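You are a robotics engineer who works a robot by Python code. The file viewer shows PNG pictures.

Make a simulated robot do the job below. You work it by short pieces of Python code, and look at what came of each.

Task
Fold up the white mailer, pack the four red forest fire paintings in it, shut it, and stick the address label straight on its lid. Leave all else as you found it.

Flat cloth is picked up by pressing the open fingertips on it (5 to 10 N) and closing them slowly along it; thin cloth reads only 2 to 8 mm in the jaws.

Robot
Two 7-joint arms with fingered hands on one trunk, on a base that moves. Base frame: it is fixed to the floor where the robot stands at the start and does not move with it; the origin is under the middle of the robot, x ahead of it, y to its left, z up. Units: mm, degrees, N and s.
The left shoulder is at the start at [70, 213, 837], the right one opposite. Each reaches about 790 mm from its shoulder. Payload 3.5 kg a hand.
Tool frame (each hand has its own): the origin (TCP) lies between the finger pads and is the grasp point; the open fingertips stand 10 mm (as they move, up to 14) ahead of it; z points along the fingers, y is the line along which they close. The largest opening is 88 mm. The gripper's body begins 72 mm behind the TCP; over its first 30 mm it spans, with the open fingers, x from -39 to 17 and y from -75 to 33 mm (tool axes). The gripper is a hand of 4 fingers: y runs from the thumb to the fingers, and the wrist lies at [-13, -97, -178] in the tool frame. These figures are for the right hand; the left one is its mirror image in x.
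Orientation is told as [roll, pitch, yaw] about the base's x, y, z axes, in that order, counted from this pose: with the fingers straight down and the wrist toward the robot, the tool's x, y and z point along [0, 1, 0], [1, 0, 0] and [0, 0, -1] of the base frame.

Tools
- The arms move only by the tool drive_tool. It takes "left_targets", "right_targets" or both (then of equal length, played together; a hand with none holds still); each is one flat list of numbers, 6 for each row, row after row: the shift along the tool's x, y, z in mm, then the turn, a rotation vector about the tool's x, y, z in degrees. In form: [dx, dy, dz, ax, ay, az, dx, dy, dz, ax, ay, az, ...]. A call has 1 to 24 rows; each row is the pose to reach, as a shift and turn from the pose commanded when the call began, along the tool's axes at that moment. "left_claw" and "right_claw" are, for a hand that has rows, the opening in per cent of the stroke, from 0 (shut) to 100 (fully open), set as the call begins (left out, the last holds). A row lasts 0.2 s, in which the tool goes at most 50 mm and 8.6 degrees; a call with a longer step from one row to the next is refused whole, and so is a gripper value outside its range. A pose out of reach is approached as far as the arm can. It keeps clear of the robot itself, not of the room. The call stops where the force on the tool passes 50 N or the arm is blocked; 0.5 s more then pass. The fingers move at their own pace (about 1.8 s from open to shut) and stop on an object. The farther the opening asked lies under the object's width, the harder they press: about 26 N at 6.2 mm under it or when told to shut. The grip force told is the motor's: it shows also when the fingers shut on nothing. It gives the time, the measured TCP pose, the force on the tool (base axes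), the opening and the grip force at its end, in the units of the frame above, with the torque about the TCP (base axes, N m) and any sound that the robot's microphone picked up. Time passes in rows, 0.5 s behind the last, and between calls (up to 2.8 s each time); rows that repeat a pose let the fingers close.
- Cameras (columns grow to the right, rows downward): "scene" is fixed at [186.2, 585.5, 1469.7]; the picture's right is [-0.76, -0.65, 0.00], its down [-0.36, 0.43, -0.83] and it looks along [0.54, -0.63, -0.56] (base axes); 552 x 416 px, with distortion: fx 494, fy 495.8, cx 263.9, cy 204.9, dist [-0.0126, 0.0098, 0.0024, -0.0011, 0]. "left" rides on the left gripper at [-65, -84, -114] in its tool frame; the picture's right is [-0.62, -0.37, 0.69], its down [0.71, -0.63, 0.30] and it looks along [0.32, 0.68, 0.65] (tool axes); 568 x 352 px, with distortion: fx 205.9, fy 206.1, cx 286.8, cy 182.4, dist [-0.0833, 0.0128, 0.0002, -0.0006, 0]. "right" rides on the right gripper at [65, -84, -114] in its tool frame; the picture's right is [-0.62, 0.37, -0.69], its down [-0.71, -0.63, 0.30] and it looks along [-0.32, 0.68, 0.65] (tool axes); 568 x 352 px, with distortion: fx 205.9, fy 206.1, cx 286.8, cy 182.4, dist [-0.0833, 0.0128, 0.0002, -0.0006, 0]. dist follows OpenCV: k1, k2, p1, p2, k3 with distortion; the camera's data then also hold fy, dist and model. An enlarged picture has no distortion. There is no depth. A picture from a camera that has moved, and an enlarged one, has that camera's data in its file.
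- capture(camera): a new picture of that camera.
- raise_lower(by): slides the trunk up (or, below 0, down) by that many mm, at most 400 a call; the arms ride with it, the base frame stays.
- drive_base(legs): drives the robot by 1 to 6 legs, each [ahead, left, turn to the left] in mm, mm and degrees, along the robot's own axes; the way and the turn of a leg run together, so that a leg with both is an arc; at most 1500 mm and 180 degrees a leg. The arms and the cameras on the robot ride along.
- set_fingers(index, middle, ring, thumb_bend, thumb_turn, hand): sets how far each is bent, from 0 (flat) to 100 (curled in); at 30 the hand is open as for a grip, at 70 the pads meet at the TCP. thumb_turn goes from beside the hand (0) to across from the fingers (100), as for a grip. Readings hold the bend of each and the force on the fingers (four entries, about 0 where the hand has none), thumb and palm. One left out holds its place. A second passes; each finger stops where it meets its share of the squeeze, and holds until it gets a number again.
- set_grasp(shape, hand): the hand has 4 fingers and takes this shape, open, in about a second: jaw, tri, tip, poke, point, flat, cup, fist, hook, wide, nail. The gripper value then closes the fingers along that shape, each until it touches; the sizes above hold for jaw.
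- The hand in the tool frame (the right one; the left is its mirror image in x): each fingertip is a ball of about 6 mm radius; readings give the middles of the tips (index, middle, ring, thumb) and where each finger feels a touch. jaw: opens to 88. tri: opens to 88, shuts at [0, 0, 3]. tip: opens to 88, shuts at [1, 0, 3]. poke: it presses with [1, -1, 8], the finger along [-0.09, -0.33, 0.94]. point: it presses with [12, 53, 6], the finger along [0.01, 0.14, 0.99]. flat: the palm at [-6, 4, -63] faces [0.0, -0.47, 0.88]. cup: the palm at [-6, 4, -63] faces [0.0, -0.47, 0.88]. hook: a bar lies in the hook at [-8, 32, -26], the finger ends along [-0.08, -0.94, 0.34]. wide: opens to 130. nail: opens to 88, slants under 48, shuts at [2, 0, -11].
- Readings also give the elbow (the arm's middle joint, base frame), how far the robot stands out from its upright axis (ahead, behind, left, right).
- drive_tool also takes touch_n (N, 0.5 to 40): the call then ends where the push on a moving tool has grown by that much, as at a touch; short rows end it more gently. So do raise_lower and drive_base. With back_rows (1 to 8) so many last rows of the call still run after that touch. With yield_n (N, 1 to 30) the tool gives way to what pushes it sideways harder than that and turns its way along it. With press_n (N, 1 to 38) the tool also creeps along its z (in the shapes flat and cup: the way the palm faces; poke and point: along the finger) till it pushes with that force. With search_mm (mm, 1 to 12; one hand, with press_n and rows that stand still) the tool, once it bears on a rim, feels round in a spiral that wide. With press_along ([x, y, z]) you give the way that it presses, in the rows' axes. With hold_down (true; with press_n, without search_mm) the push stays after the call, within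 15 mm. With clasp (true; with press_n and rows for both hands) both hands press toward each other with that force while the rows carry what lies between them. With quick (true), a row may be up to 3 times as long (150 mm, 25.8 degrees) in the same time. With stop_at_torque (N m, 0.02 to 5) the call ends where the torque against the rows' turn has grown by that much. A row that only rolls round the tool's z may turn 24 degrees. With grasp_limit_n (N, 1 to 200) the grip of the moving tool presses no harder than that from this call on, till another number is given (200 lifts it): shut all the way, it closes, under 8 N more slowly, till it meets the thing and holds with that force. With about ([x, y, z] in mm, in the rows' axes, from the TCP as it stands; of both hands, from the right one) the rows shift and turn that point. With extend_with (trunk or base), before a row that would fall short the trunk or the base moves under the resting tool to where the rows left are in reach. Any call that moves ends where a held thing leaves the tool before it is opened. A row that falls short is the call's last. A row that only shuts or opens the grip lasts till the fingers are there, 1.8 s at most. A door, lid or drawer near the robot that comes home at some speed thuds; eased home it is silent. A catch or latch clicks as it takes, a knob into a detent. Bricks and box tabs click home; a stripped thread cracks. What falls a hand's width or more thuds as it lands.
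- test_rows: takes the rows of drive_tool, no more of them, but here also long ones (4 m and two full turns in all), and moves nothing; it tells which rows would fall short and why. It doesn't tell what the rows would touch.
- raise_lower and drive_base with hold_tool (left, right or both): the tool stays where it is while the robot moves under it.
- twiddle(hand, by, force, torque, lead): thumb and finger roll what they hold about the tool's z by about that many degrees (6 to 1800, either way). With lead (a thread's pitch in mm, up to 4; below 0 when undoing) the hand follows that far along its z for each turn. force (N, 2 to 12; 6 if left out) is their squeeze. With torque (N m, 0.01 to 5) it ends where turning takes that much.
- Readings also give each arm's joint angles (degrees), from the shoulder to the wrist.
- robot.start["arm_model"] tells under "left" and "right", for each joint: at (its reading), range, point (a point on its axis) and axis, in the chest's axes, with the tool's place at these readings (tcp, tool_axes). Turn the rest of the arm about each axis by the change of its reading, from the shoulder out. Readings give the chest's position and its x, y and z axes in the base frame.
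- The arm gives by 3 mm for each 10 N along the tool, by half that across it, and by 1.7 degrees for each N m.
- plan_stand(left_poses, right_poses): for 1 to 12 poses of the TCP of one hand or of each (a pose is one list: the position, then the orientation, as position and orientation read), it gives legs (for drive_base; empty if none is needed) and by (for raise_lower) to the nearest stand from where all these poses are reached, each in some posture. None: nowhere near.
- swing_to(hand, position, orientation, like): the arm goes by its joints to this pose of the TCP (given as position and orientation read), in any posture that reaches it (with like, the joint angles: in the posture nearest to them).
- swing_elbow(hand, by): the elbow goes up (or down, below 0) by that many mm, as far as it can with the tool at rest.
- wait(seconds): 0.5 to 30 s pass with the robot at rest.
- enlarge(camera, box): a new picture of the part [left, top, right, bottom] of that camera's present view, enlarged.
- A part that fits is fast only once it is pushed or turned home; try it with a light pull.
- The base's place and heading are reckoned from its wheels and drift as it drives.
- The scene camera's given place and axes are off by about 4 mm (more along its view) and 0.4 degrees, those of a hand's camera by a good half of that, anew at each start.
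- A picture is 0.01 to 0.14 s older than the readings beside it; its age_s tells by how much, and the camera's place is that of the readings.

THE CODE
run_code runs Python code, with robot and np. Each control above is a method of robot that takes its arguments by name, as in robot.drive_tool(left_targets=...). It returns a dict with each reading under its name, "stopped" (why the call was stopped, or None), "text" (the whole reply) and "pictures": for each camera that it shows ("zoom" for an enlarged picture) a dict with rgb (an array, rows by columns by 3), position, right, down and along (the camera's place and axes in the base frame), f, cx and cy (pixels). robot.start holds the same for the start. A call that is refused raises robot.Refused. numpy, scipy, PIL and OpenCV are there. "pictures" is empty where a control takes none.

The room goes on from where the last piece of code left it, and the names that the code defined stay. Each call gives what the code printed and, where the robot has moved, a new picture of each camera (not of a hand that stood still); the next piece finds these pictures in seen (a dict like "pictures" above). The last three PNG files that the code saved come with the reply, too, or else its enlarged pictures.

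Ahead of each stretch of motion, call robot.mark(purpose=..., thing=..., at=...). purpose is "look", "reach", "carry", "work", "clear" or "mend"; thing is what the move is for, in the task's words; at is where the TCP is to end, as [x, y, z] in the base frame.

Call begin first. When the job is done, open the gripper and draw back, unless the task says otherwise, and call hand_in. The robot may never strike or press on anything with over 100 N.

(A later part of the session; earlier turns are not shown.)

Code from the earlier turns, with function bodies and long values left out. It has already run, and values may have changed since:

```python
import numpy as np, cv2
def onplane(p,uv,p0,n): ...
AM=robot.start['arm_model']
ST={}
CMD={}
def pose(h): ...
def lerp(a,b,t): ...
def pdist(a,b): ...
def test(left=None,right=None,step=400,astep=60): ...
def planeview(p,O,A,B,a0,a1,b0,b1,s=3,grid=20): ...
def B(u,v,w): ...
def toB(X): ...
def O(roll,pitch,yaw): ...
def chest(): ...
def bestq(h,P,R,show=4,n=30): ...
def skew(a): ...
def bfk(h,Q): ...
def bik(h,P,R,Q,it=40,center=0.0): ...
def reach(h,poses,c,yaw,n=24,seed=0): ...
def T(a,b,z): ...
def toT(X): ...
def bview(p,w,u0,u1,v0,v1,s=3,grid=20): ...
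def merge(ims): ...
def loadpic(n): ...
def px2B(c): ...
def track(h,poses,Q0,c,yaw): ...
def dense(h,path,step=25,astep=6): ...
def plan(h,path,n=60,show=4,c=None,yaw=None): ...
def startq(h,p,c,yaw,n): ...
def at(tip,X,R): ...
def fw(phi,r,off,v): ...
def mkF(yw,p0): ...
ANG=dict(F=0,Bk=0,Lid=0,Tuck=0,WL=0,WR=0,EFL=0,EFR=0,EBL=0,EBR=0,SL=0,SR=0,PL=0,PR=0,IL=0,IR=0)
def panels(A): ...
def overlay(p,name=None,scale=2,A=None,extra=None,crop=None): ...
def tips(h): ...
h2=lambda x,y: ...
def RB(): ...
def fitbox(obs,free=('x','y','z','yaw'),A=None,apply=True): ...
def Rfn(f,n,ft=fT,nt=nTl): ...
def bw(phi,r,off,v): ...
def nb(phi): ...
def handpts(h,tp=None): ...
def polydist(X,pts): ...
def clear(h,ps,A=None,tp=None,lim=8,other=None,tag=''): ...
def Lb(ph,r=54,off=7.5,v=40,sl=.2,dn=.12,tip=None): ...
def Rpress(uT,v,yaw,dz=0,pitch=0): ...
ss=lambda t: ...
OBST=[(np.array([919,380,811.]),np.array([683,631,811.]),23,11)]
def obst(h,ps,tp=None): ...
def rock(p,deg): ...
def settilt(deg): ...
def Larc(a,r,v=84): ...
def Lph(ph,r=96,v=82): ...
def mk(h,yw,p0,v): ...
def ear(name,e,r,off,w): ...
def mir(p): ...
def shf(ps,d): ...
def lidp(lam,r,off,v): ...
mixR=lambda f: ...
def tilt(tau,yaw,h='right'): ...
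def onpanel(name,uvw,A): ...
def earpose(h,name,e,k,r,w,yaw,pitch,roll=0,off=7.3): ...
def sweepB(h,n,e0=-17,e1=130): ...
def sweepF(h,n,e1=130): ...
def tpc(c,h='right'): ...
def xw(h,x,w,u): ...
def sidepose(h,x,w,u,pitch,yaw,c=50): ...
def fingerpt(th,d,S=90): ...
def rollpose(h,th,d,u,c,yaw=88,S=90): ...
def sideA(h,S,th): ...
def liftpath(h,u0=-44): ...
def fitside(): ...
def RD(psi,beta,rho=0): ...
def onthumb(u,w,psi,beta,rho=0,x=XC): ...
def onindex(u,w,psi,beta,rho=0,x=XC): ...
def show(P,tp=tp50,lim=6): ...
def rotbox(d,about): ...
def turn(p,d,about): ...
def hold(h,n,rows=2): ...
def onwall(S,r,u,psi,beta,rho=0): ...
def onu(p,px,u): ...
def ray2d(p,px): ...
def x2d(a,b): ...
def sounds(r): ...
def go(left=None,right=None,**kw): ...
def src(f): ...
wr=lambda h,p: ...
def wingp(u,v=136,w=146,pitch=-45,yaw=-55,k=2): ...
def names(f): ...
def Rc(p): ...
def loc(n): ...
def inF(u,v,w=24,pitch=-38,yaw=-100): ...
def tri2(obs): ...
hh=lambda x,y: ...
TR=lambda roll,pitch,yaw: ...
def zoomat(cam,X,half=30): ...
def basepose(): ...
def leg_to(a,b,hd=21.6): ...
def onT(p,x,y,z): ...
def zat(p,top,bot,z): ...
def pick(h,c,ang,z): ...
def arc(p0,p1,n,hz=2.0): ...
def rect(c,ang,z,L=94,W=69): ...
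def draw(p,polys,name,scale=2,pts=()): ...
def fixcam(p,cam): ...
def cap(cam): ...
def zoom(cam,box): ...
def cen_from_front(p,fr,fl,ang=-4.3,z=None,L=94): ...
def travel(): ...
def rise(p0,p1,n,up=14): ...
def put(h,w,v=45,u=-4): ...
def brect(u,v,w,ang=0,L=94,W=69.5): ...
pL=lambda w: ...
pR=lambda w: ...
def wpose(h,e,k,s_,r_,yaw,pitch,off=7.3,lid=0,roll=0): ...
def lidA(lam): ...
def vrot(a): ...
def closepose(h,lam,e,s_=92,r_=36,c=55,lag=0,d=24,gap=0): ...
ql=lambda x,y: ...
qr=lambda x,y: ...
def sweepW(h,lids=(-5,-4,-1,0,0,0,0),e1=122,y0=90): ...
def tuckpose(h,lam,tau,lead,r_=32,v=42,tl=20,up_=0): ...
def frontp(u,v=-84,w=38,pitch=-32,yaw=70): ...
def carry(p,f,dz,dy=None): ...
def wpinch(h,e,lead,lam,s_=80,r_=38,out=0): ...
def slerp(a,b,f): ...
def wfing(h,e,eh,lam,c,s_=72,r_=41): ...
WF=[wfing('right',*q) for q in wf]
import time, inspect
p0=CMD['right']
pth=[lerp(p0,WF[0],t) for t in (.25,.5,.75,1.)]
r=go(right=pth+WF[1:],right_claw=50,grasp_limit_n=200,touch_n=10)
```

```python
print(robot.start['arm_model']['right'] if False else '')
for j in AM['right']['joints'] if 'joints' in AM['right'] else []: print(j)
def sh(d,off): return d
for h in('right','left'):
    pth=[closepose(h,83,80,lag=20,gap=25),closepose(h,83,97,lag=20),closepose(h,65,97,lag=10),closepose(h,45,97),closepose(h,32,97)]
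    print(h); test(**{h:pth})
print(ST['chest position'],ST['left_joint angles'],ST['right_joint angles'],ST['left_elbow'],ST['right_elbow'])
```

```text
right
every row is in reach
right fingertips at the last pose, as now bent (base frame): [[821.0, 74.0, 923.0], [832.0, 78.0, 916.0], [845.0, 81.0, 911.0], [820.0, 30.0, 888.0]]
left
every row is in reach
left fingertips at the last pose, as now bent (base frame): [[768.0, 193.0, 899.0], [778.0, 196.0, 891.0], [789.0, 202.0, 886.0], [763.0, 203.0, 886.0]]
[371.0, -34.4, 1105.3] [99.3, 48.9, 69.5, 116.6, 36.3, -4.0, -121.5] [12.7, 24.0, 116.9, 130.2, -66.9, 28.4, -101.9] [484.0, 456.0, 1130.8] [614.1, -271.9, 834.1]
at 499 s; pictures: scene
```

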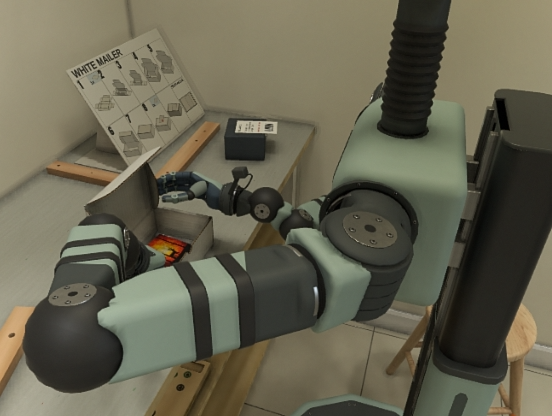

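```python
import types
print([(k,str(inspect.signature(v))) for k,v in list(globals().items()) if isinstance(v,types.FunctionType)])
print(type(AM), AM['right'].keys() if isinstance(AM['right'],dict) else len(AM['right']))
print(AM['right'])
print(OBST)
```

```text
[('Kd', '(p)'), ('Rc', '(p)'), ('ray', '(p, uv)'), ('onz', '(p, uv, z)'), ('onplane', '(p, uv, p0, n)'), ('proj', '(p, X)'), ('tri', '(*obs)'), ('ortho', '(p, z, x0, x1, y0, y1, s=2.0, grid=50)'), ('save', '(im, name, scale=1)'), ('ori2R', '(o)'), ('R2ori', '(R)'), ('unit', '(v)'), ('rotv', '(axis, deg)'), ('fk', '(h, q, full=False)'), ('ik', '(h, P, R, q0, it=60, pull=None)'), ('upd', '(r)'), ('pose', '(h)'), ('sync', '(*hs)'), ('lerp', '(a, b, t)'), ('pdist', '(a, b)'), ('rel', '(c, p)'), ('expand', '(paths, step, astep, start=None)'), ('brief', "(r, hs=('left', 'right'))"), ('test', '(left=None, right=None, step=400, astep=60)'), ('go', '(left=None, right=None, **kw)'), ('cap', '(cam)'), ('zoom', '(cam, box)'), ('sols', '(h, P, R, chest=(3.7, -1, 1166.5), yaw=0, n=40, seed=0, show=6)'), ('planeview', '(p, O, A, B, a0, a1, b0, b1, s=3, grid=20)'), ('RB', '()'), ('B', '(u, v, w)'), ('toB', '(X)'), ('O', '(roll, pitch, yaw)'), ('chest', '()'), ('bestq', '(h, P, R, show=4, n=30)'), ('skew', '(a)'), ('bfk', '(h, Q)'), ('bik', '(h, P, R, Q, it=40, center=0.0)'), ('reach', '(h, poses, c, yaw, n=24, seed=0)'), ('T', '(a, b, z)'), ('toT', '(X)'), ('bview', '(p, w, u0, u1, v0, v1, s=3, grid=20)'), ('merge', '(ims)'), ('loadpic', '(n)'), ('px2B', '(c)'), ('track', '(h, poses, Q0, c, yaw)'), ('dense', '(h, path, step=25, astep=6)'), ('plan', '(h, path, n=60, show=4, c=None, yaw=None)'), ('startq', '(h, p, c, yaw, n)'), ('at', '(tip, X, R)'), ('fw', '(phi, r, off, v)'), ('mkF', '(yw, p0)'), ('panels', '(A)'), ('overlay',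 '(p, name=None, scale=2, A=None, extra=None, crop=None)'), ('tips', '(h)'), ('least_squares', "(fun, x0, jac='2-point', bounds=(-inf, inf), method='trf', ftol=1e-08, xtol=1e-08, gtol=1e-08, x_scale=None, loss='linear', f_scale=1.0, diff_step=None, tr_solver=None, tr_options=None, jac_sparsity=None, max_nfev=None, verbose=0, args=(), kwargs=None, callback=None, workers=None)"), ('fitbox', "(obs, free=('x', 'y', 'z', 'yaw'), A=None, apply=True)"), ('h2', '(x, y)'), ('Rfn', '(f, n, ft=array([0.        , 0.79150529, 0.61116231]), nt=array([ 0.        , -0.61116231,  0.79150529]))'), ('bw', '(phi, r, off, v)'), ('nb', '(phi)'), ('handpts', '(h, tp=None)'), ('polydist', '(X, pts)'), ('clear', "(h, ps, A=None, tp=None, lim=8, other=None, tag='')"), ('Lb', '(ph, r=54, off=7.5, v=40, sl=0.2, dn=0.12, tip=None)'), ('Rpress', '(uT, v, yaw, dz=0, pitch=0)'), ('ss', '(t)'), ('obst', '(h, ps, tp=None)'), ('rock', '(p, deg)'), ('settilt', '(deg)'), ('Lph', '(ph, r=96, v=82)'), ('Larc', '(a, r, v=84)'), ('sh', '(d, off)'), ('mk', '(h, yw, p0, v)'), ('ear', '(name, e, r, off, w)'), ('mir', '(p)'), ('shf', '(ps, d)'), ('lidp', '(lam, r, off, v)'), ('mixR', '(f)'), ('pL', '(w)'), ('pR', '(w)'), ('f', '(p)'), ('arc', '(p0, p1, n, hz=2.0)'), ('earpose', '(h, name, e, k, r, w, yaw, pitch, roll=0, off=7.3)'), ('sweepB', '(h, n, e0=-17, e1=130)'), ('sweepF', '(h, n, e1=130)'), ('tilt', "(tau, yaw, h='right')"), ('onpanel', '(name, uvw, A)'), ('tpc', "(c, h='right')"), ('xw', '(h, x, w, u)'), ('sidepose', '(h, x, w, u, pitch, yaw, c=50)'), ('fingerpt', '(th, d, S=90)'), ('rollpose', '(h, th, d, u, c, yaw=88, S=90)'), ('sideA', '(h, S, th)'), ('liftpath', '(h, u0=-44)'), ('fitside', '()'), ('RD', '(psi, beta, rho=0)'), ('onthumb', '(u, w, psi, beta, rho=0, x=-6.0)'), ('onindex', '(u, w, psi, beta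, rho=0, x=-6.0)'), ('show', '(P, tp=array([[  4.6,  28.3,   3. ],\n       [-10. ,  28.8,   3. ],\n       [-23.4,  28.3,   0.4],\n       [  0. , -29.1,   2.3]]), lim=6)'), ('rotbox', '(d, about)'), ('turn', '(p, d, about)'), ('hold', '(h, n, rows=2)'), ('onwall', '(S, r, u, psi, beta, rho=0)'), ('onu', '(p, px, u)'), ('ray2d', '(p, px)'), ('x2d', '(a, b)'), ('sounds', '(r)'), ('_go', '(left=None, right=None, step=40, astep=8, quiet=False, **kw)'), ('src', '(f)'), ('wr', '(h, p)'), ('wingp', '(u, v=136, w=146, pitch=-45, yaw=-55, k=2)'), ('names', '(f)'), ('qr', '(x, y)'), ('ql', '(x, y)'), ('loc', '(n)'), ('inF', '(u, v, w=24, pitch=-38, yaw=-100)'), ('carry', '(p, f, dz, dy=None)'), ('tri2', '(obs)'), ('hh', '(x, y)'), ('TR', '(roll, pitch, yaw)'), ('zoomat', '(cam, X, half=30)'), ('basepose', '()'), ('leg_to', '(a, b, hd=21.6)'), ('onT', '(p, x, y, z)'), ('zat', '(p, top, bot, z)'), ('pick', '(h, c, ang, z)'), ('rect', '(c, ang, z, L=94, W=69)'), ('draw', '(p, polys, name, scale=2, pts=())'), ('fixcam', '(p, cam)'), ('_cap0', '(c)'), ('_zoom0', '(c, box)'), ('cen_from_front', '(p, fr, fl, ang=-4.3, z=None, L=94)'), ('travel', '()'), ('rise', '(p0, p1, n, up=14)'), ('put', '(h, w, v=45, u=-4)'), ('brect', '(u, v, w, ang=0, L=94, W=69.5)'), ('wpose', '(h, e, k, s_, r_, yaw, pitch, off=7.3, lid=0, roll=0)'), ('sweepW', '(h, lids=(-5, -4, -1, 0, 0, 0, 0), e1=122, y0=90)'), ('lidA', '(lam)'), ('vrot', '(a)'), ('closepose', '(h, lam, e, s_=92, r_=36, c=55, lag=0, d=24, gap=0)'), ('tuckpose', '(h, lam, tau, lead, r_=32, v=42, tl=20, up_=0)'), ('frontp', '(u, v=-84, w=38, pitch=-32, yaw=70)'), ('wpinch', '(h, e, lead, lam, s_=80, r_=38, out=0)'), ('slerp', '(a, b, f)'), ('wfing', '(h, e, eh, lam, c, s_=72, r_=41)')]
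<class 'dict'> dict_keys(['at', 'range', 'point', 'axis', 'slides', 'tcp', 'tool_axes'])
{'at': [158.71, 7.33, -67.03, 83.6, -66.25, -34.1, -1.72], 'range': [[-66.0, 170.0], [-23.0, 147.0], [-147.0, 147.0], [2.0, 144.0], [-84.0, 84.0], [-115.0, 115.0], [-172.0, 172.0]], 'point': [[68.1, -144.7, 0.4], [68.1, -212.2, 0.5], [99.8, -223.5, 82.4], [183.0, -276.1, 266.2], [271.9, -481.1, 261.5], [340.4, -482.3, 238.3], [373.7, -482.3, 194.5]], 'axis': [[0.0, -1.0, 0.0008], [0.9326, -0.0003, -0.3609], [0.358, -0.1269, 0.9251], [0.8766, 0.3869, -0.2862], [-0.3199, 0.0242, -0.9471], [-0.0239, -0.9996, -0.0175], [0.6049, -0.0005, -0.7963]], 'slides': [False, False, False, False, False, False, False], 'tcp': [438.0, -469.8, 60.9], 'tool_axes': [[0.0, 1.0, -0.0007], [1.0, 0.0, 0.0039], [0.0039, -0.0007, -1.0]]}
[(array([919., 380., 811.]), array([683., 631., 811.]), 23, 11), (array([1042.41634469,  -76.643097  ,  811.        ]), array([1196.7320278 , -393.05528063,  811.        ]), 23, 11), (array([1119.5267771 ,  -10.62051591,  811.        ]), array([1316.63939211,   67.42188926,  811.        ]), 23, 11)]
at 499 s; pictures: none, as the robot has not moved
```

```python
def outz(p,d): return (p[0]-p[1][:,2]*d,p[1])
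def Bp(u,v,w,Rm): return (B(u,v,w),Rm)
lam1=83
PRE={h:outz(closepose(h,lam1,e,lag=10),34) for h,e in(('right',85),('left',70))}
for h in PRE: print(h,toB(PRE[h][0]).round(0),[toB(PRE[h][0]+PRE[h][1]@t).round(0).tolist() for t in tpc(55,h)])
Rr0=WF[0][1]; Rr1=PRE['right'][1]
import inspect
def mixr(Ra,Rb,f): return lerp((np.zeros(3),Ra),(np.zeros(3),Rb),f)[1]
pathR=[WF[2],WF[1],WF[0],Bp(14,-118,145,mixr(Rr0,Rr1,.15)),Bp(28,-138,149,mixr(Rr0,Rr1,.45)),Bp(52,-138,155,mixr(Rr0,Rr1,.8)),PRE['right']]
pl0=pose('left'); Rl0=pl0[1]; Rl1=PRE['left'][1]
print('L tips',np.round([toB(t) for t in tips('left')],0), (RB().T@Rl0).round(2))
pathL=[Bp(-27,100,42,Rl0),Bp(-29,101,62,Rl0),Bp(-32,104,88,Rl0),Bp(-28,130,108,mixr(Rl0,Rl1,.12)),Bp(-10,165,128,mixr(Rl0,Rl1,.35)),Bp(25,176,145,mixr(Rl0,Rl1,.62)),Bp(58,160,156,mixr(Rl0,Rl1,.88)),PRE['left']]
A={**ANG,'WR':80,'WL':65,'Tuck':55}
for h,pth,c in(('right',pathR,55),('left',pathL,55)):
    d=dense(h,pth,12,5); print(h,len(d))
    for i,p in enumerate(d):
        import io,contextlib
        with contextlib.redirect_stdout(io.StringIO()): cl=clear(h,p,A=A,tp=tpc(c,h),lim=8)
        if cl: print(i,toB(p[0]).round(0),cl)
test(left=pathL); test(right=pathR)
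```

```text
right [  70. -107.  168.] [[87.0, -83.0, 178.0], [91.0, -83.0, 164.0], [97.0, -85.0, 152.0], [48.0, -128.0, 161.0]]
left [ 74. 112. 168.] [[88.0, 87.0, 178.0], [93.0, 86.0, 164.0], [99.0, 88.0, 151.0], [53.0, 135.0, 162.0]]
L tips [[-30.  96.  36.]
 [-16.  96.  39.]
 [ -5.  96.  44.]
 [-23. 112.  37.]] [[ 0.96 -0.06  0.27]
 [-0.06 -1.   -0.  ]
 [ 0.27 -0.01 -0.96]]
right 28
0 [  5. -71. 146.] {'WR:index2': -7, 'WR:middle2': -7, 'WR:ring2': -7, 'WR:index1': 3}
1 [  5. -82. 145.] {'WR:index2': -5, 'WR:middle2': -4, 'WR:ring2': -4}
2 [  9. -87. 144.] {'WR:index2': 2, 'WR:middle2': 2, 'WR:ring2': 2}
3 [ 13. -92. 143.] {'WR:index2': 8}
7 [  14. -118.  145.] {'WR:thumb2': 7}
8 [  16. -121.  146.] {'WR:thumb2': 4}
9 [  18. -124.  146.] {'WR:thumb2': 2}
10 [  20. -127.  147.] {'WR:thumb2': 2}
11 [  22. -129.  147.] {'WR:thumb2': 4}
12 [  24. -132.  148.] {'WR:thumb2': 8}
left 31
9 [-24. 137. 112.] {'WL:ring1': 8}
10 [-21. 144. 116.] {'WL:ring1': -2, 'WL:ring2': 2}
11 [-17. 151. 120.] {'WL:middle1': 2, 'WL:ring1': -9, 'WL:middle2': 4, 'WL:ring2': -7}
12 [-14. 158. 124.] {'WL:middle1': -7, 'WL:ring1': -1, 'WL:middle2': -7, 'WL:ring2': -1}
13 [-10. 165. 128.] {'WL:middle1': 0, 'WL:middle2': 0}
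14 [ -4. 167. 131.] {'WL:middle1': 7, 'WL:middle2': 7}
every row is in reach
left fingertips at the last pose, as now bent (base frame): [[840.0, 258.0, 963.0], [843.0, 258.0, 950.0], [848.0, 261.0, 938.0], [828.0, 266.0, 954.0]]
every row is in reach
right fingertips at the last pose, as now bent (base frame): [[918.0, 78.0, 980.0], [923.0, 80.0, 967.0], [930.0, 81.0, 954.0], [901.0, 27.0, 964.0]]
at 499 s; pictures: scene
```

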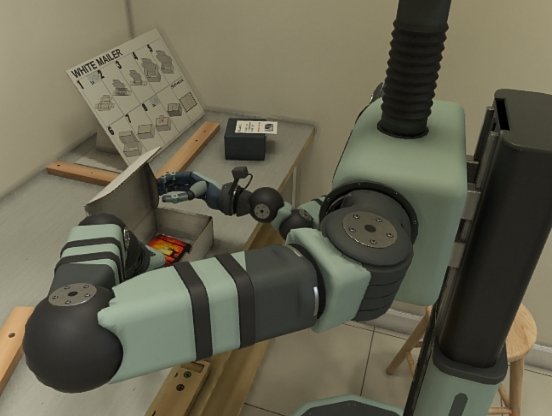

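```python
def chk(h,pth,A,c,lim=8,start=None,tp=None):
    d=dense(h,pth,12,5) if start is None else [lerp(a,b,t) for a,b in zip([start]+pth[:-1],pth) for t in np.linspace(0,1,max(2,int(max(pdist(a,b)[0]/12,pdist(a,b)[1]/5))+2))[1:]]
    for i,p in enumerate(d):
        with contextlib.redirect_stdout(io.StringIO()): cl=clear(h,p,A=A,tp=tpc(c,h) if tp is None else tp,lim=lim)
        if cl: print(h,i,toB(p[0]).round(0),cl)
PRE={h:outz(closepose(h,lam1,e,lag=10),26) for h,e in(('right',82),('left',68))}
pathR=[WF[2],WF[1],Bp(2,-96,143,Rr0),Bp(-2,-122,145,mixr(Rr0,Rr1,.12)),Bp(10,-148,149,mixr(Rr0,Rr1,.4)),Bp(42,-148,156,mixr(Rr0,Rr1,.75)),Bp(64,-124,164,mixr(Rr0,Rr1,.95)),PRE['right']]
pathL=[Bp(-27,100,42,Rl0),Bp(-29,101,62,Rl0),Bp(-33,105,88,Rl0),Bp(-42,135,108,mixr(Rl0,Rl1,.12)),Bp(-28,176,128,mixr(Rl0,Rl1,.35)),Bp(15,182,145,mixr(Rl0,Rl1,.62)),Bp(55,155,158,mixr(Rl0,Rl1,.88)),PRE['left']]
for e in (72,85): 
    print(e); chk('right',pathR,{**A,'WR':e},55)
chk('left',pathL,A,55)
test(left=pathL,right=pathR)
# elbow estimates
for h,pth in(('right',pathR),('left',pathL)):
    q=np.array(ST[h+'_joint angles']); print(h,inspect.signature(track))
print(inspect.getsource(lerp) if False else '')
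```

```text
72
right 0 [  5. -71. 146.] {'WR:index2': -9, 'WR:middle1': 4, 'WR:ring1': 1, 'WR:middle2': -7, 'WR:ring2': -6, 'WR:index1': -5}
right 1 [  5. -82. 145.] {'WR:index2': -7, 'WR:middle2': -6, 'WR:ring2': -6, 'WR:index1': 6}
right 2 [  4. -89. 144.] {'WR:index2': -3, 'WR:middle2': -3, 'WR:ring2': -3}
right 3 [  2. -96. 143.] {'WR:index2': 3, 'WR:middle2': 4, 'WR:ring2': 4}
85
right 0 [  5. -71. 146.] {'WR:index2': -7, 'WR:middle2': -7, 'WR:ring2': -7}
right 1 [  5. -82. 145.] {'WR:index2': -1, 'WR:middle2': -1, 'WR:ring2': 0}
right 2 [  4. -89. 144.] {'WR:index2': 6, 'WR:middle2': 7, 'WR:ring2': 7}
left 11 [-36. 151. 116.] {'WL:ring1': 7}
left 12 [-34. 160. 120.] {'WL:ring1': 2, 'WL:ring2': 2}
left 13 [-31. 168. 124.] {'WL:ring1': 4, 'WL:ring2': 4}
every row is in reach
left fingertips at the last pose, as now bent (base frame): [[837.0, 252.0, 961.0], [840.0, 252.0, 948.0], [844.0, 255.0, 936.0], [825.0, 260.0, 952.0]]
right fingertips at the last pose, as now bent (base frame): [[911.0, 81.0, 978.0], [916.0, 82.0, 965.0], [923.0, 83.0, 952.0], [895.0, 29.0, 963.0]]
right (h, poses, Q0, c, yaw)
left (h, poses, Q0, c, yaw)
at 499 s; pictures: scene
```

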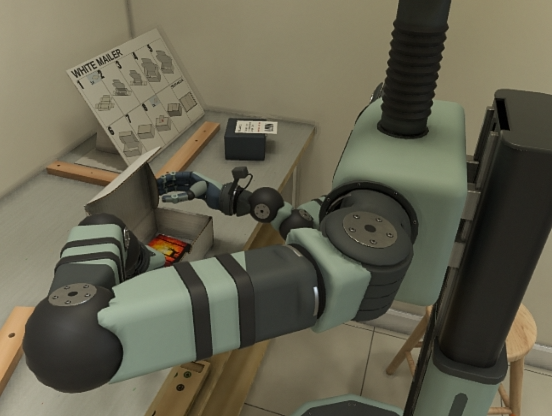

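```python
robot.mark(purpose='reach',thing='lid of the white mailer, right edge and wing',at=[float(x) for x in PRE['right'][0]])
r=go(right=pathR,right_claw=55)
overlay(cap('left'),'oL.png',A={**ANG,'WR':80}); overlay(cap('right'),'oR.png',A={**ANG,'WR':80})
print(ST['right_elbow'],toT(np.array(ST['right_elbow'])))
```

```text
t 503.2 stopped: None
  right [908.0, 55.5, 969.0] [77.4, -11.4, 69.2] F [-0.6, -0.6, -0.1] T [-0.02, 0.03, 0.0] w 48.0 ff [0.1, 0.0, 0.0, 0.0, 0.0, 0.1] q [80.0, 35.5, 88.7, 52.9, 22.5, -80.5, -49.8]
  > left_touch: [[-3.0, 0.3, 0.8], [10.2, 0.1, 2.2], [23.3, -1.3, -0.1], [2.5, -10.0, 1.8]]
  > right joints allow a turn about the tool's z of: [110.0, -10.0]
[800.6, -254.0, 1058.7] [ 650.87541822 -530.88374429 1058.7       ]
at 503 s; pictures: scene, right, oL.png, oR.png
```

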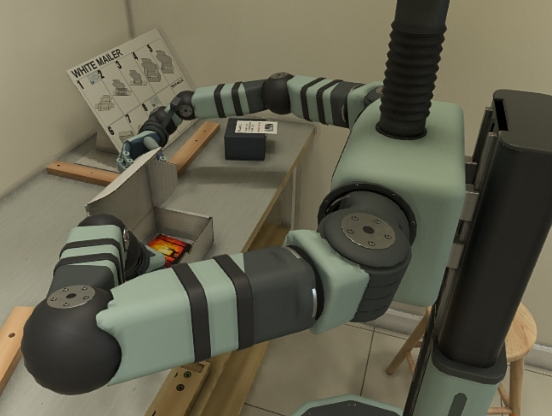

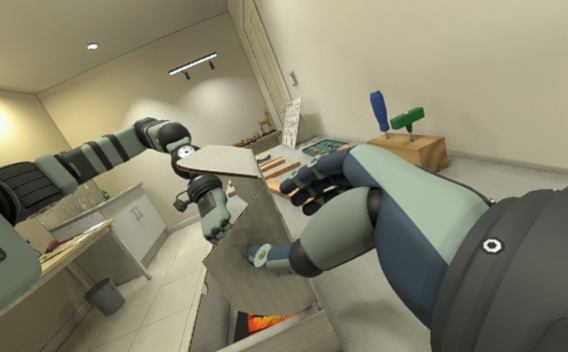

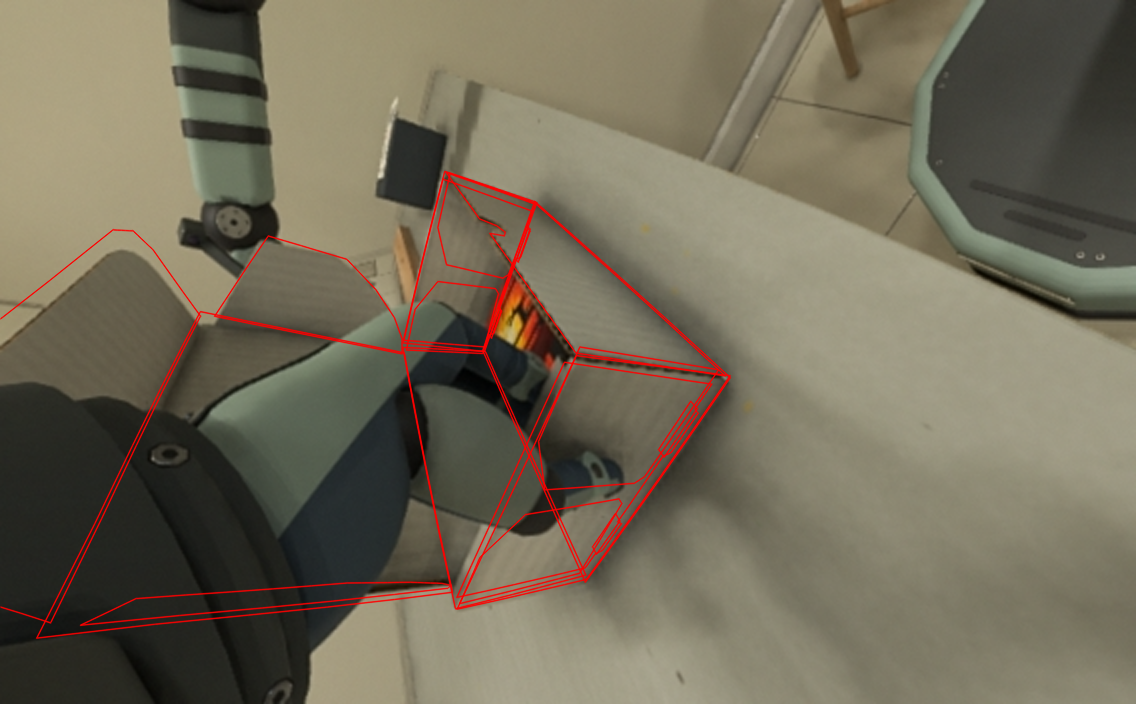

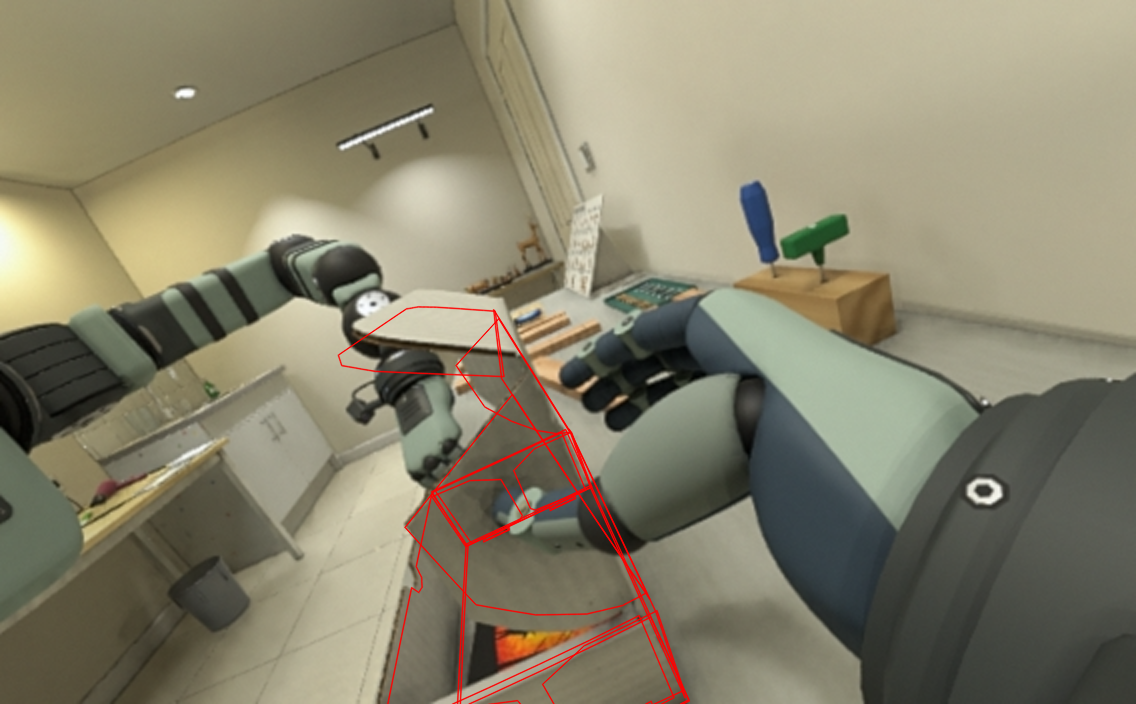

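```python
ANG['WR']=80
pl0=pose('left'); CMD['left']=(pl0[0]-np.array([0,0,6.]),pl0[1])
pathL=[Bp(-27,99.5,38,Rl0),Bp(-27,100,40,Rl0),Bp(-28,101,48,Rl0),Bp(-30,101,66,Rl0),Bp(-35,106,89,Rl0),Bp(-50,135,108,mixr(Rl0,Rl1,.12)),Bp(-38,178,128,mixr(Rl0,Rl1,.35)),Bp(10,185,145,mixr(Rl0,Rl1,.62)),Bp(55,155,158,mixr(Rl0,Rl1,.88)),PRE['left']]
chk('left',pathL,{**ANG,'WL':65},55)
robot.mark(purpose='reach',thing='lid of the white mailer, left edge and wing',at=[float(x) for x in PRE['left'][0]])
r=go(left=pathL,left_claw=55)
overlay(cap('left'),'oL.png'); overlay(cap('right'),'oR.png')
```

```text
left 0 [-27.  99.  38.] {'SL:thumb1': 8}
  off left 4.7 1.0
t 509.3 stopped: None
  left [835.2, 256.1, 964.9] [-77.0, -9.5, -32.9] F [-0.3, -0.3, -0.4] T [-0.05, 0.04, 0.01] w 48.0 ff [0.0, 0.0, 0.0, 0.0, 0.0, 0.0] q [81.6, 28.8, 81.1, 43.6, 11.3, -89.4, -41.2]
  > left joints allow a turn about the tool's z of: [0.0, -100.0]
  resync left
at 509 s; pictures: scene, left, oL.png, oR.png
```

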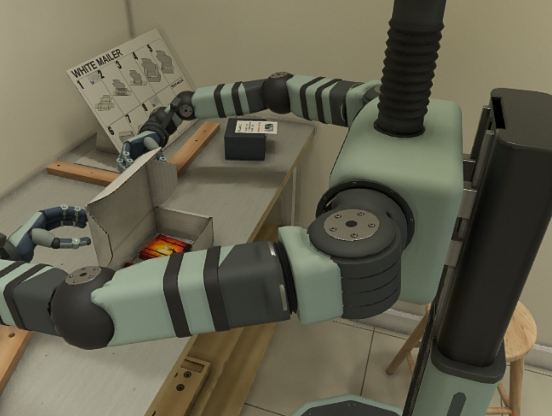

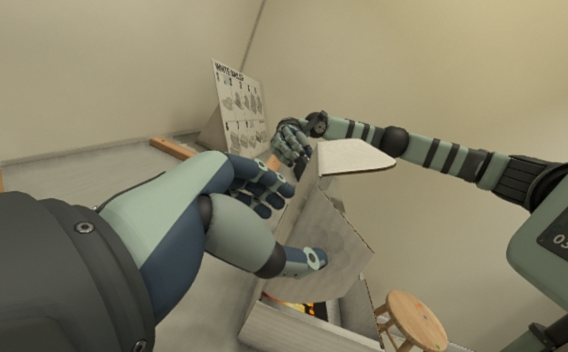

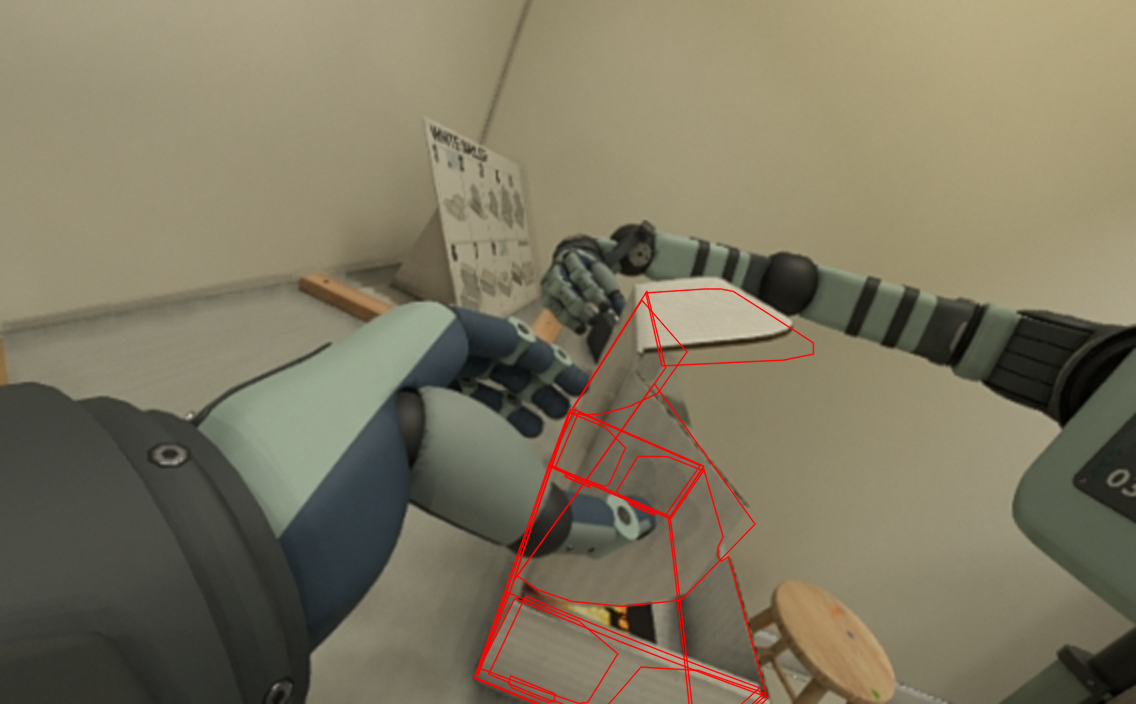

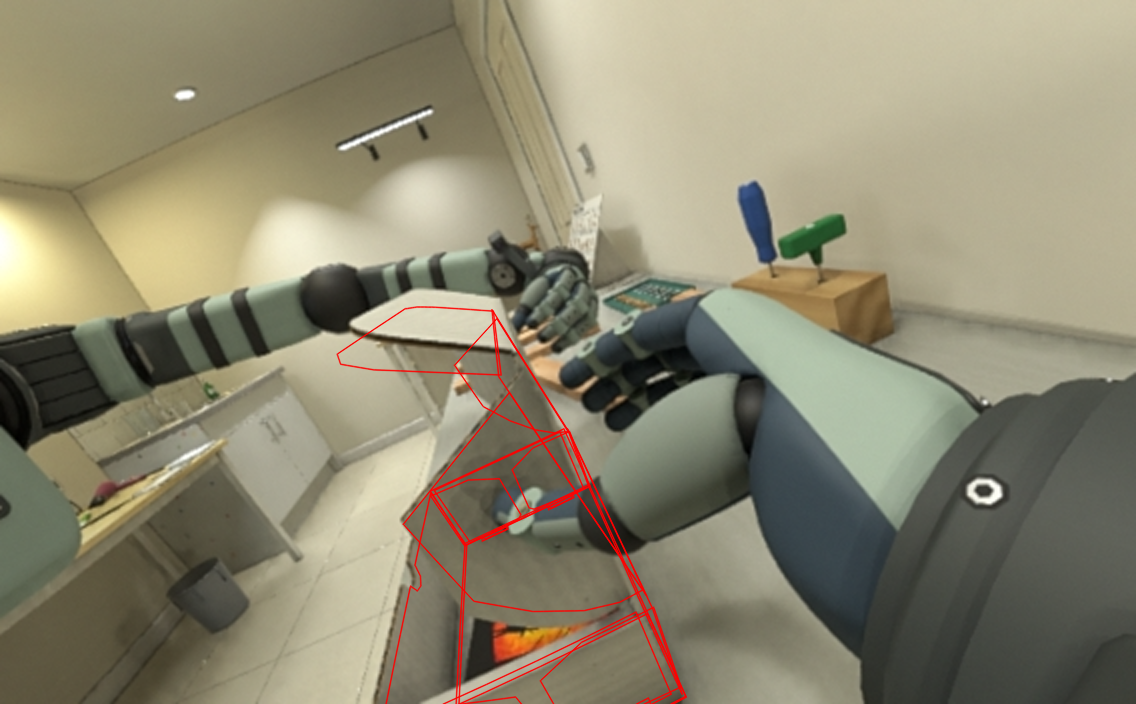

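```python
zl=zoom('left',[225,125,425,352]); zr=zoom('right',[160,125,360,352])
overlay(zl,'zl.png',scale=2.5); overlay(zr,'zr.png',scale=2.5)
print(zl['rgb'].shape)
Pn=panels(ANG)
for n in('Lid','Tuck','WL','Bk'): print(n,loc(n).tolist())
print(np.round(Pn['Lid'],1))
```

```text
(351, 568, 3)
Lid [[135.5, -96.8, -0.0], [265.0, -96.8, -0.0], [265.0, 96.8, -0.0], [135.5, 96.8, -0.0]]
Tuck [[265.0, -92.5, -0.0], [310.0, -92.5, -0.0], [323.0, -87.0, 0.0], [329.0, -72.0, -0.0], [329.0, 72.0, -0.0], [323.0, 87.0, 0.0], [310.0, 92.5, -0.0], [265.0, 92.5, -0.0]]
WL [[137.5, 96.8, 0.0], [141.0, 109.0, 0.0], [151.0, 124.0, 0.0], [169.0, 141.0, 0.0], [192.0, 156.0, 0.0], [238.0, 156.0, 0.0], [257.0, 96.8, 0.0]]
Bk [[67.0, -104.5, 0.0], [135.5, -104.5, 0.0], [135.5, 104.5, 0.0], [67.0, 104.5, 0.0]]
[[ 70.6 -96.8  66.9]
 [ 55.1 -96.8 195.4]
 [ 55.1  96.8 195.4]
 [ 70.6  96.8  66.9]]
at 509 s; pictures: zl.png, zr.png
```

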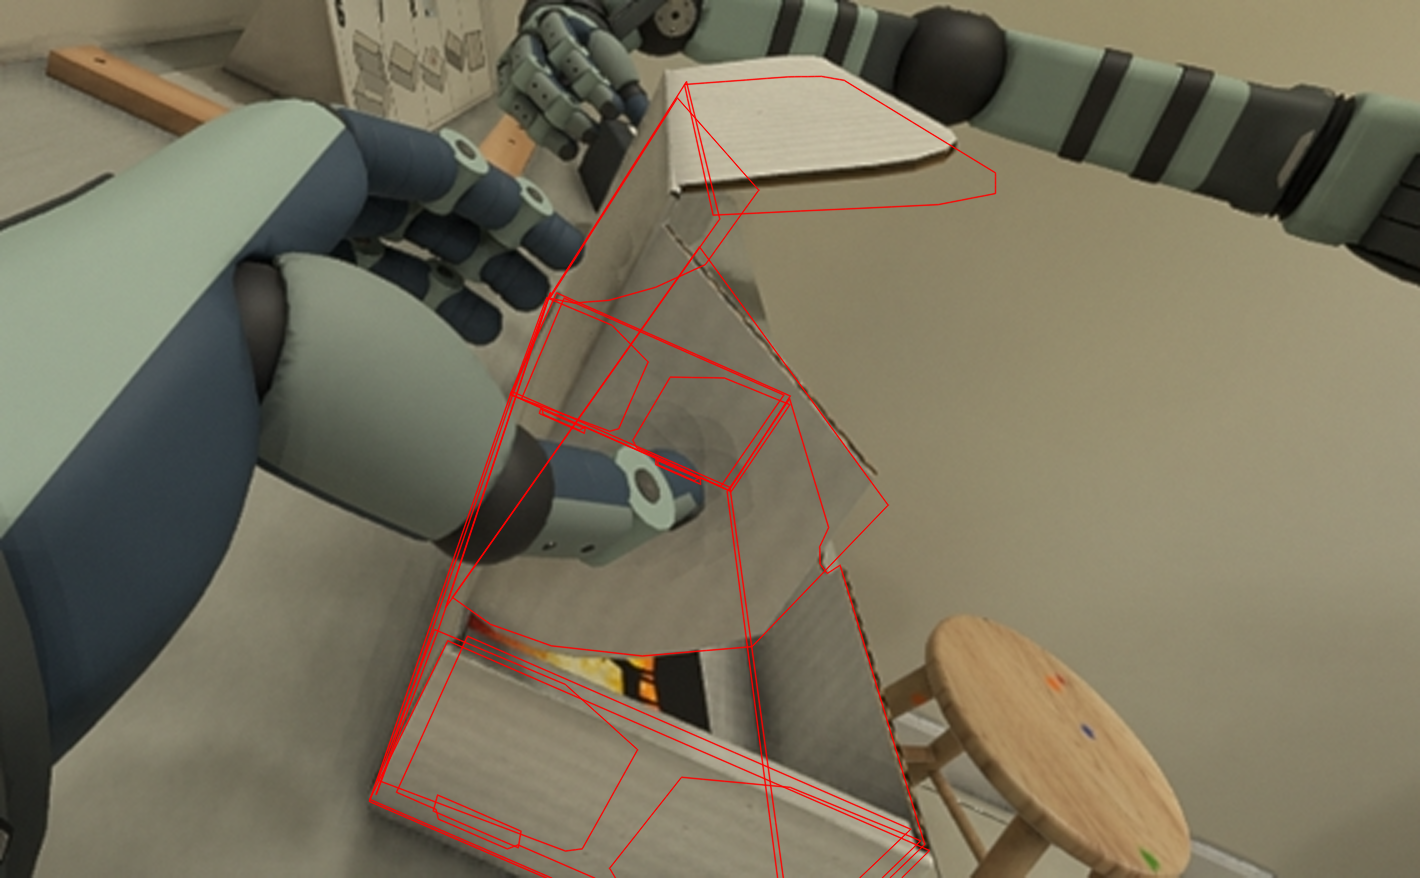

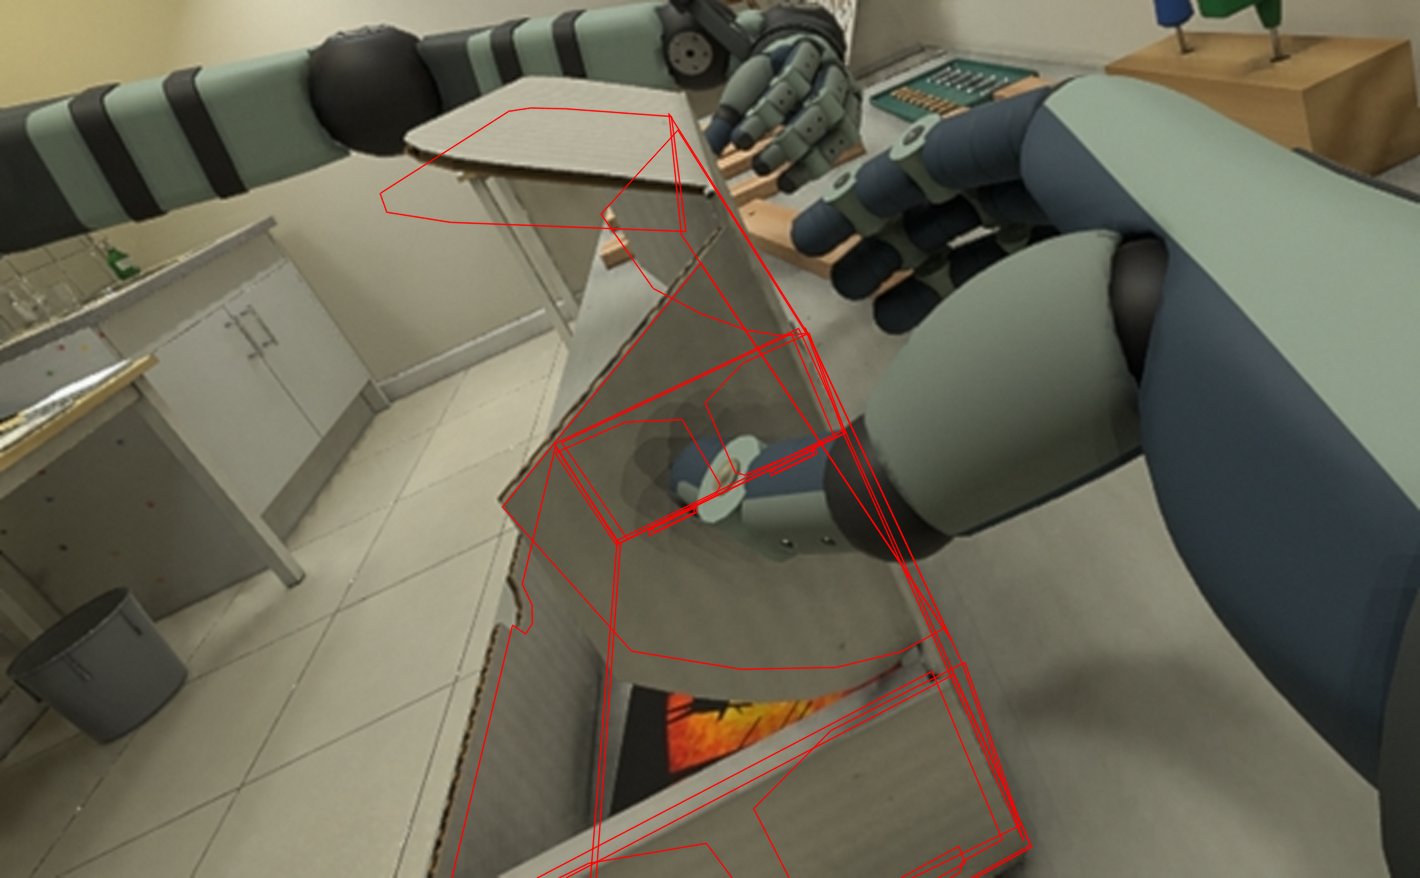

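```python
s=lambda x,y:((x+.5)/2.5-.5,(y+.5)/2.5-.5)
def t2(a,b):
    o=tri2([(zl,s(*a)),(zr,s(*b))]); return o
for n,a,b in(('tuckL',(679,189),(685,93)),('tuckR',(666,71),(706,188)),('wingRtip',(767,320),(499,498)),('wingLtip',(877,473),(607,214)),('notchL',(840,565),(509,577))):
    o=t2(a,b); X=o[0] if isinstance(o,tuple) else o
    print(n,toB(X).round(1),o[1:] if isinstance(o,tuple) else '')
print(np.round(Pn['Tuck'],1)); print(np.round(Pn['WR'],1)); print(np.round(Pn['F'],1))
def onv(p,px,v): return toB(onplane(p,px,B(0,v,0),RB()[:,1]))
for n,p,px,v in(('LF top',zl,(926,849),106),('LB top',zl,(449,643),106),('LB bot',zl,(372,800),106),('RB top',zr,(938,679),-106),('RB bot',zr,(1030,845),-106),('wing root L',zl,(668,226),96.8),('wing root R',zr,(722,228),-96.8)):
    print(n,onv(p,s(*px),v).round(1))
```

```text
tuckL [ 66.  104.2 199.8] (np.float64(0.5143237361316341),)
tuckR [ 64.7 -82.4 198.1] (np.float64(1.7162997461638017),)
wingRtip [-21.6 -48.6 128.9] (np.float64(7.8504892264703665),)
wingLtip [  6.6 111.9 163.1] (np.float64(1.516530353190005),)
notchL [-68.6  11.2  69.3] (np.float64(2.572106233149895),)
[[ 55.8 -92.5 194.4]
 [ 16.1 -92.5 215.7]
 [  4.6 -87.  221.8]
 [ -0.7 -72.  224.6]
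 [ -0.7  72.  224.6]
 [  4.6  87.  221.8]
 [ 16.1  92.5 215.7]
 [ 55.8  92.5 194.4]]
[[  70.2  -94.4   68.8]
 [  57.8  -96.6   70.9]
 [  42.   -99.2   79. ]
 [  23.2 -102.1   94.9]
 [   5.8 -104.7  115.9]
 [   0.3 -104.7  161.6]
 [  55.9  -94.4  187.5]]
[[ -65.7 -104.5   -1.3]
 [ -67.3 -104.5   66.7]
 [ -67.3  -10.    66.7]
 [ -67.1   -7.    58.7]
 [ -67.     0.    56.2]
 [ -67.1    7.    58.7]
 [ -67.3   10.    66.7]
 [ -67.3  104.5   66.7]
 [ -65.7  104.5   -1.3]]
LF top [-66.9 106.   67.2]
LB top [ 66.8 106.   66.7]
LB bot [ 66.1 106.   -1.6]
RB top [  63.7 -106.    68.2]
RB bot [  66.9 -106.    -1.8]
wing root L [ 63.9  96.8 189.4]
wing root R [ 63.  -96.8 193. ]
at 509 s; pictures: none, as the robot has not moved
```

```python
ANG['Bk']=88.0; ANG['Lid']=lidA(88.3); ANG['WL']=63; ANG['WR']=80
seq={'left':[(88,62,10,6),(88,75,10,0),(87,88,9,0),(85,100,7,0),(78,101,4,0),(70,101,1,0)],
     'right':[(88,78,10,6),(88,84,10,0),(87,92,9,0),(85,100,7,0),(78,101,4,0),(70,101,1,0)]}
P={}
for h in seq:
    P[h]=[outz(closepose(h,lam,e,lag=lag),d) for lam,e,lag,d in seq[h]]
    for p,(lam,e,lag,d) in zip(P[h],seq[h]):
        with contextlib.redirect_stdout(io.StringIO()): cl=clear(h,p,A={**ANG,'WL':e,'WR':e,'Lid':lidA(lam)},tp=tpc(55,h),lim=4)
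        print(h,lam,e,toB(p[0]).round(0),cl)
print(toB(CMD['left'][0]).round(0),toB(CMD['right'][0]).round(0))
t=test(left=P['left'],right=P['right'])
```

```text
left 88 62 [ 60.  98. 163.] {'Lid:index2': 1}
left 88 75 [ 53.  89. 162.] {'Lid:index2': -4, 'Lid:middle2': -1, 'Lid:ring2': 3, 'WL:thumb2': -1}
left 87 88 [ 50.  82. 162.] {'Lid:index2': -3, 'Lid:middle2': -1, 'Lid:ring2': 3, 'WL:thumb2': -1}
left 85 100 [ 47.  75. 160.] {'Lid:index2': -2, 'Lid:middle2': 0, 'Lid:ring2': 3, 'WL:thumb2': -1}
left 78 101 [ 36.  74. 156.] {'Lid:index2': -2, 'Lid:middle2': -1, 'Lid:ring2': 2, 'WL:thumb2': -1}
left 70 101 [ 25.  74. 149.] {'Lid:index2': -2, 'Lid:middle2': -1, 'Lid:ring2': 1, 'WL:thumb2': -1}
right 88 78 [ 57. -91. 163.] {'Lid:index2': 1, 'Lid:middle2': 4, 'WR:thumb2': 4}
right 88 84 [ 52. -84. 163.] {'Lid:index2': -3, 'Lid:middle2': -1, 'Lid:ring2': 3, 'WR:thumb2': -1}
right 87 92 [ 50. -80. 162.] {'Lid:index2': -3, 'Lid:middle2': 0, 'Lid:ring2': 3, 'WR:thumb2': -1}
right 85 100 [ 47. -75. 160.] {'Lid:index2': -2, 'Lid:middle2': 0, 'Lid:ring2': 3, 'WR:thumb2': -1}
right 78 101 [ 36. -74. 156.] {'Lid:index2': -2, 'Lid:middle2': -1, 'Lid:ring2': 2, 'WR:thumb2': -1}
right 70 101 [ 25. -74. 149.] {'Lid:index2': -2, 'Lid:middle2': -1, 'Lid:ring2': 1, 'WR:thumb2': -1}
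[ 69. 109. 162.] [  65. -103.  166.]
every row is in reach
left fingertips at the last pose, as now bent (base frame): [[830.0, 191.0, 963.0], [834.0, 193.0, 950.0], [840.0, 197.0, 937.0], [778.0, 217.0, 942.0]]
right fingertips at the last pose, as now bent (base frame): [[865.0, 96.0, 963.0], [871.0, 98.0, 950.0], [878.0, 97.0, 938.0], [846.0, 42.0, 944.0]]
at 509 s; pictures: scene
```

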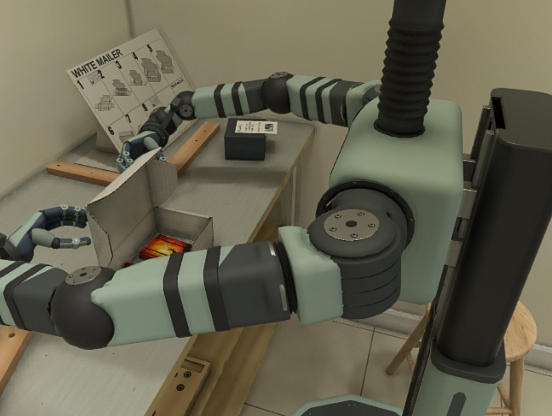

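```python
robot.mark(purpose='work',thing='lid and wings of the white mailer',at=[float(x) for x in P['right'][-1][0]])
r=go(left=P['left'],right=P['right'],touch_n=10)
ANG['WL']=ANG['WR']=101; ANG['Lid']=lidA(69)
zl=zoom('left',[225,125,425,352]); zr=zoom('right',[160,125,360,352])
overlay(zl,'zl.png',scale=2); overlay(zr,'zr.png',scale=2)
```

```text
t 513.2 stopped: None
  left [806.1, 206.0, 951.5] [-75.0, -15.0, -25.6] F [-0.4, 1.6, 0.3] T [-0.03, 0.07, 0.01] w 48.6 ff [1.1, 0.1, 0.0, 0.0, 1.1, 0.0] q [74.5, 43.1, 90.2, 75.4, 10.3, -63.6, -45.6]
  right [859.0, 68.7, 952.7] [75.0, -14.9, 67.2] F [0.7, -0.8, 0.8] T [-0.04, 0.0, -0.03] w 50.6 ff [0.1, 0.0, 0.0, 0.1, 1.0, 0.0] q [72.0, 44.4, 96.7, 74.9, 20.6, -64.1, -52.5]
  > left_touch: [[-4.6, 26.3, 6.5], -, -, [0.8, -25.8, 5.5]]
  > right_touch: [-, -, -, [-1.3, -26.2, 5.3]]
  > left joints allow a turn about the tool's z of: [30.0, -140.0]
  > right joints allow a turn about the tool's z of: [100.0, -20.0]
at 513 s; pictures: scene, right, left, zl.png, zr.png
```

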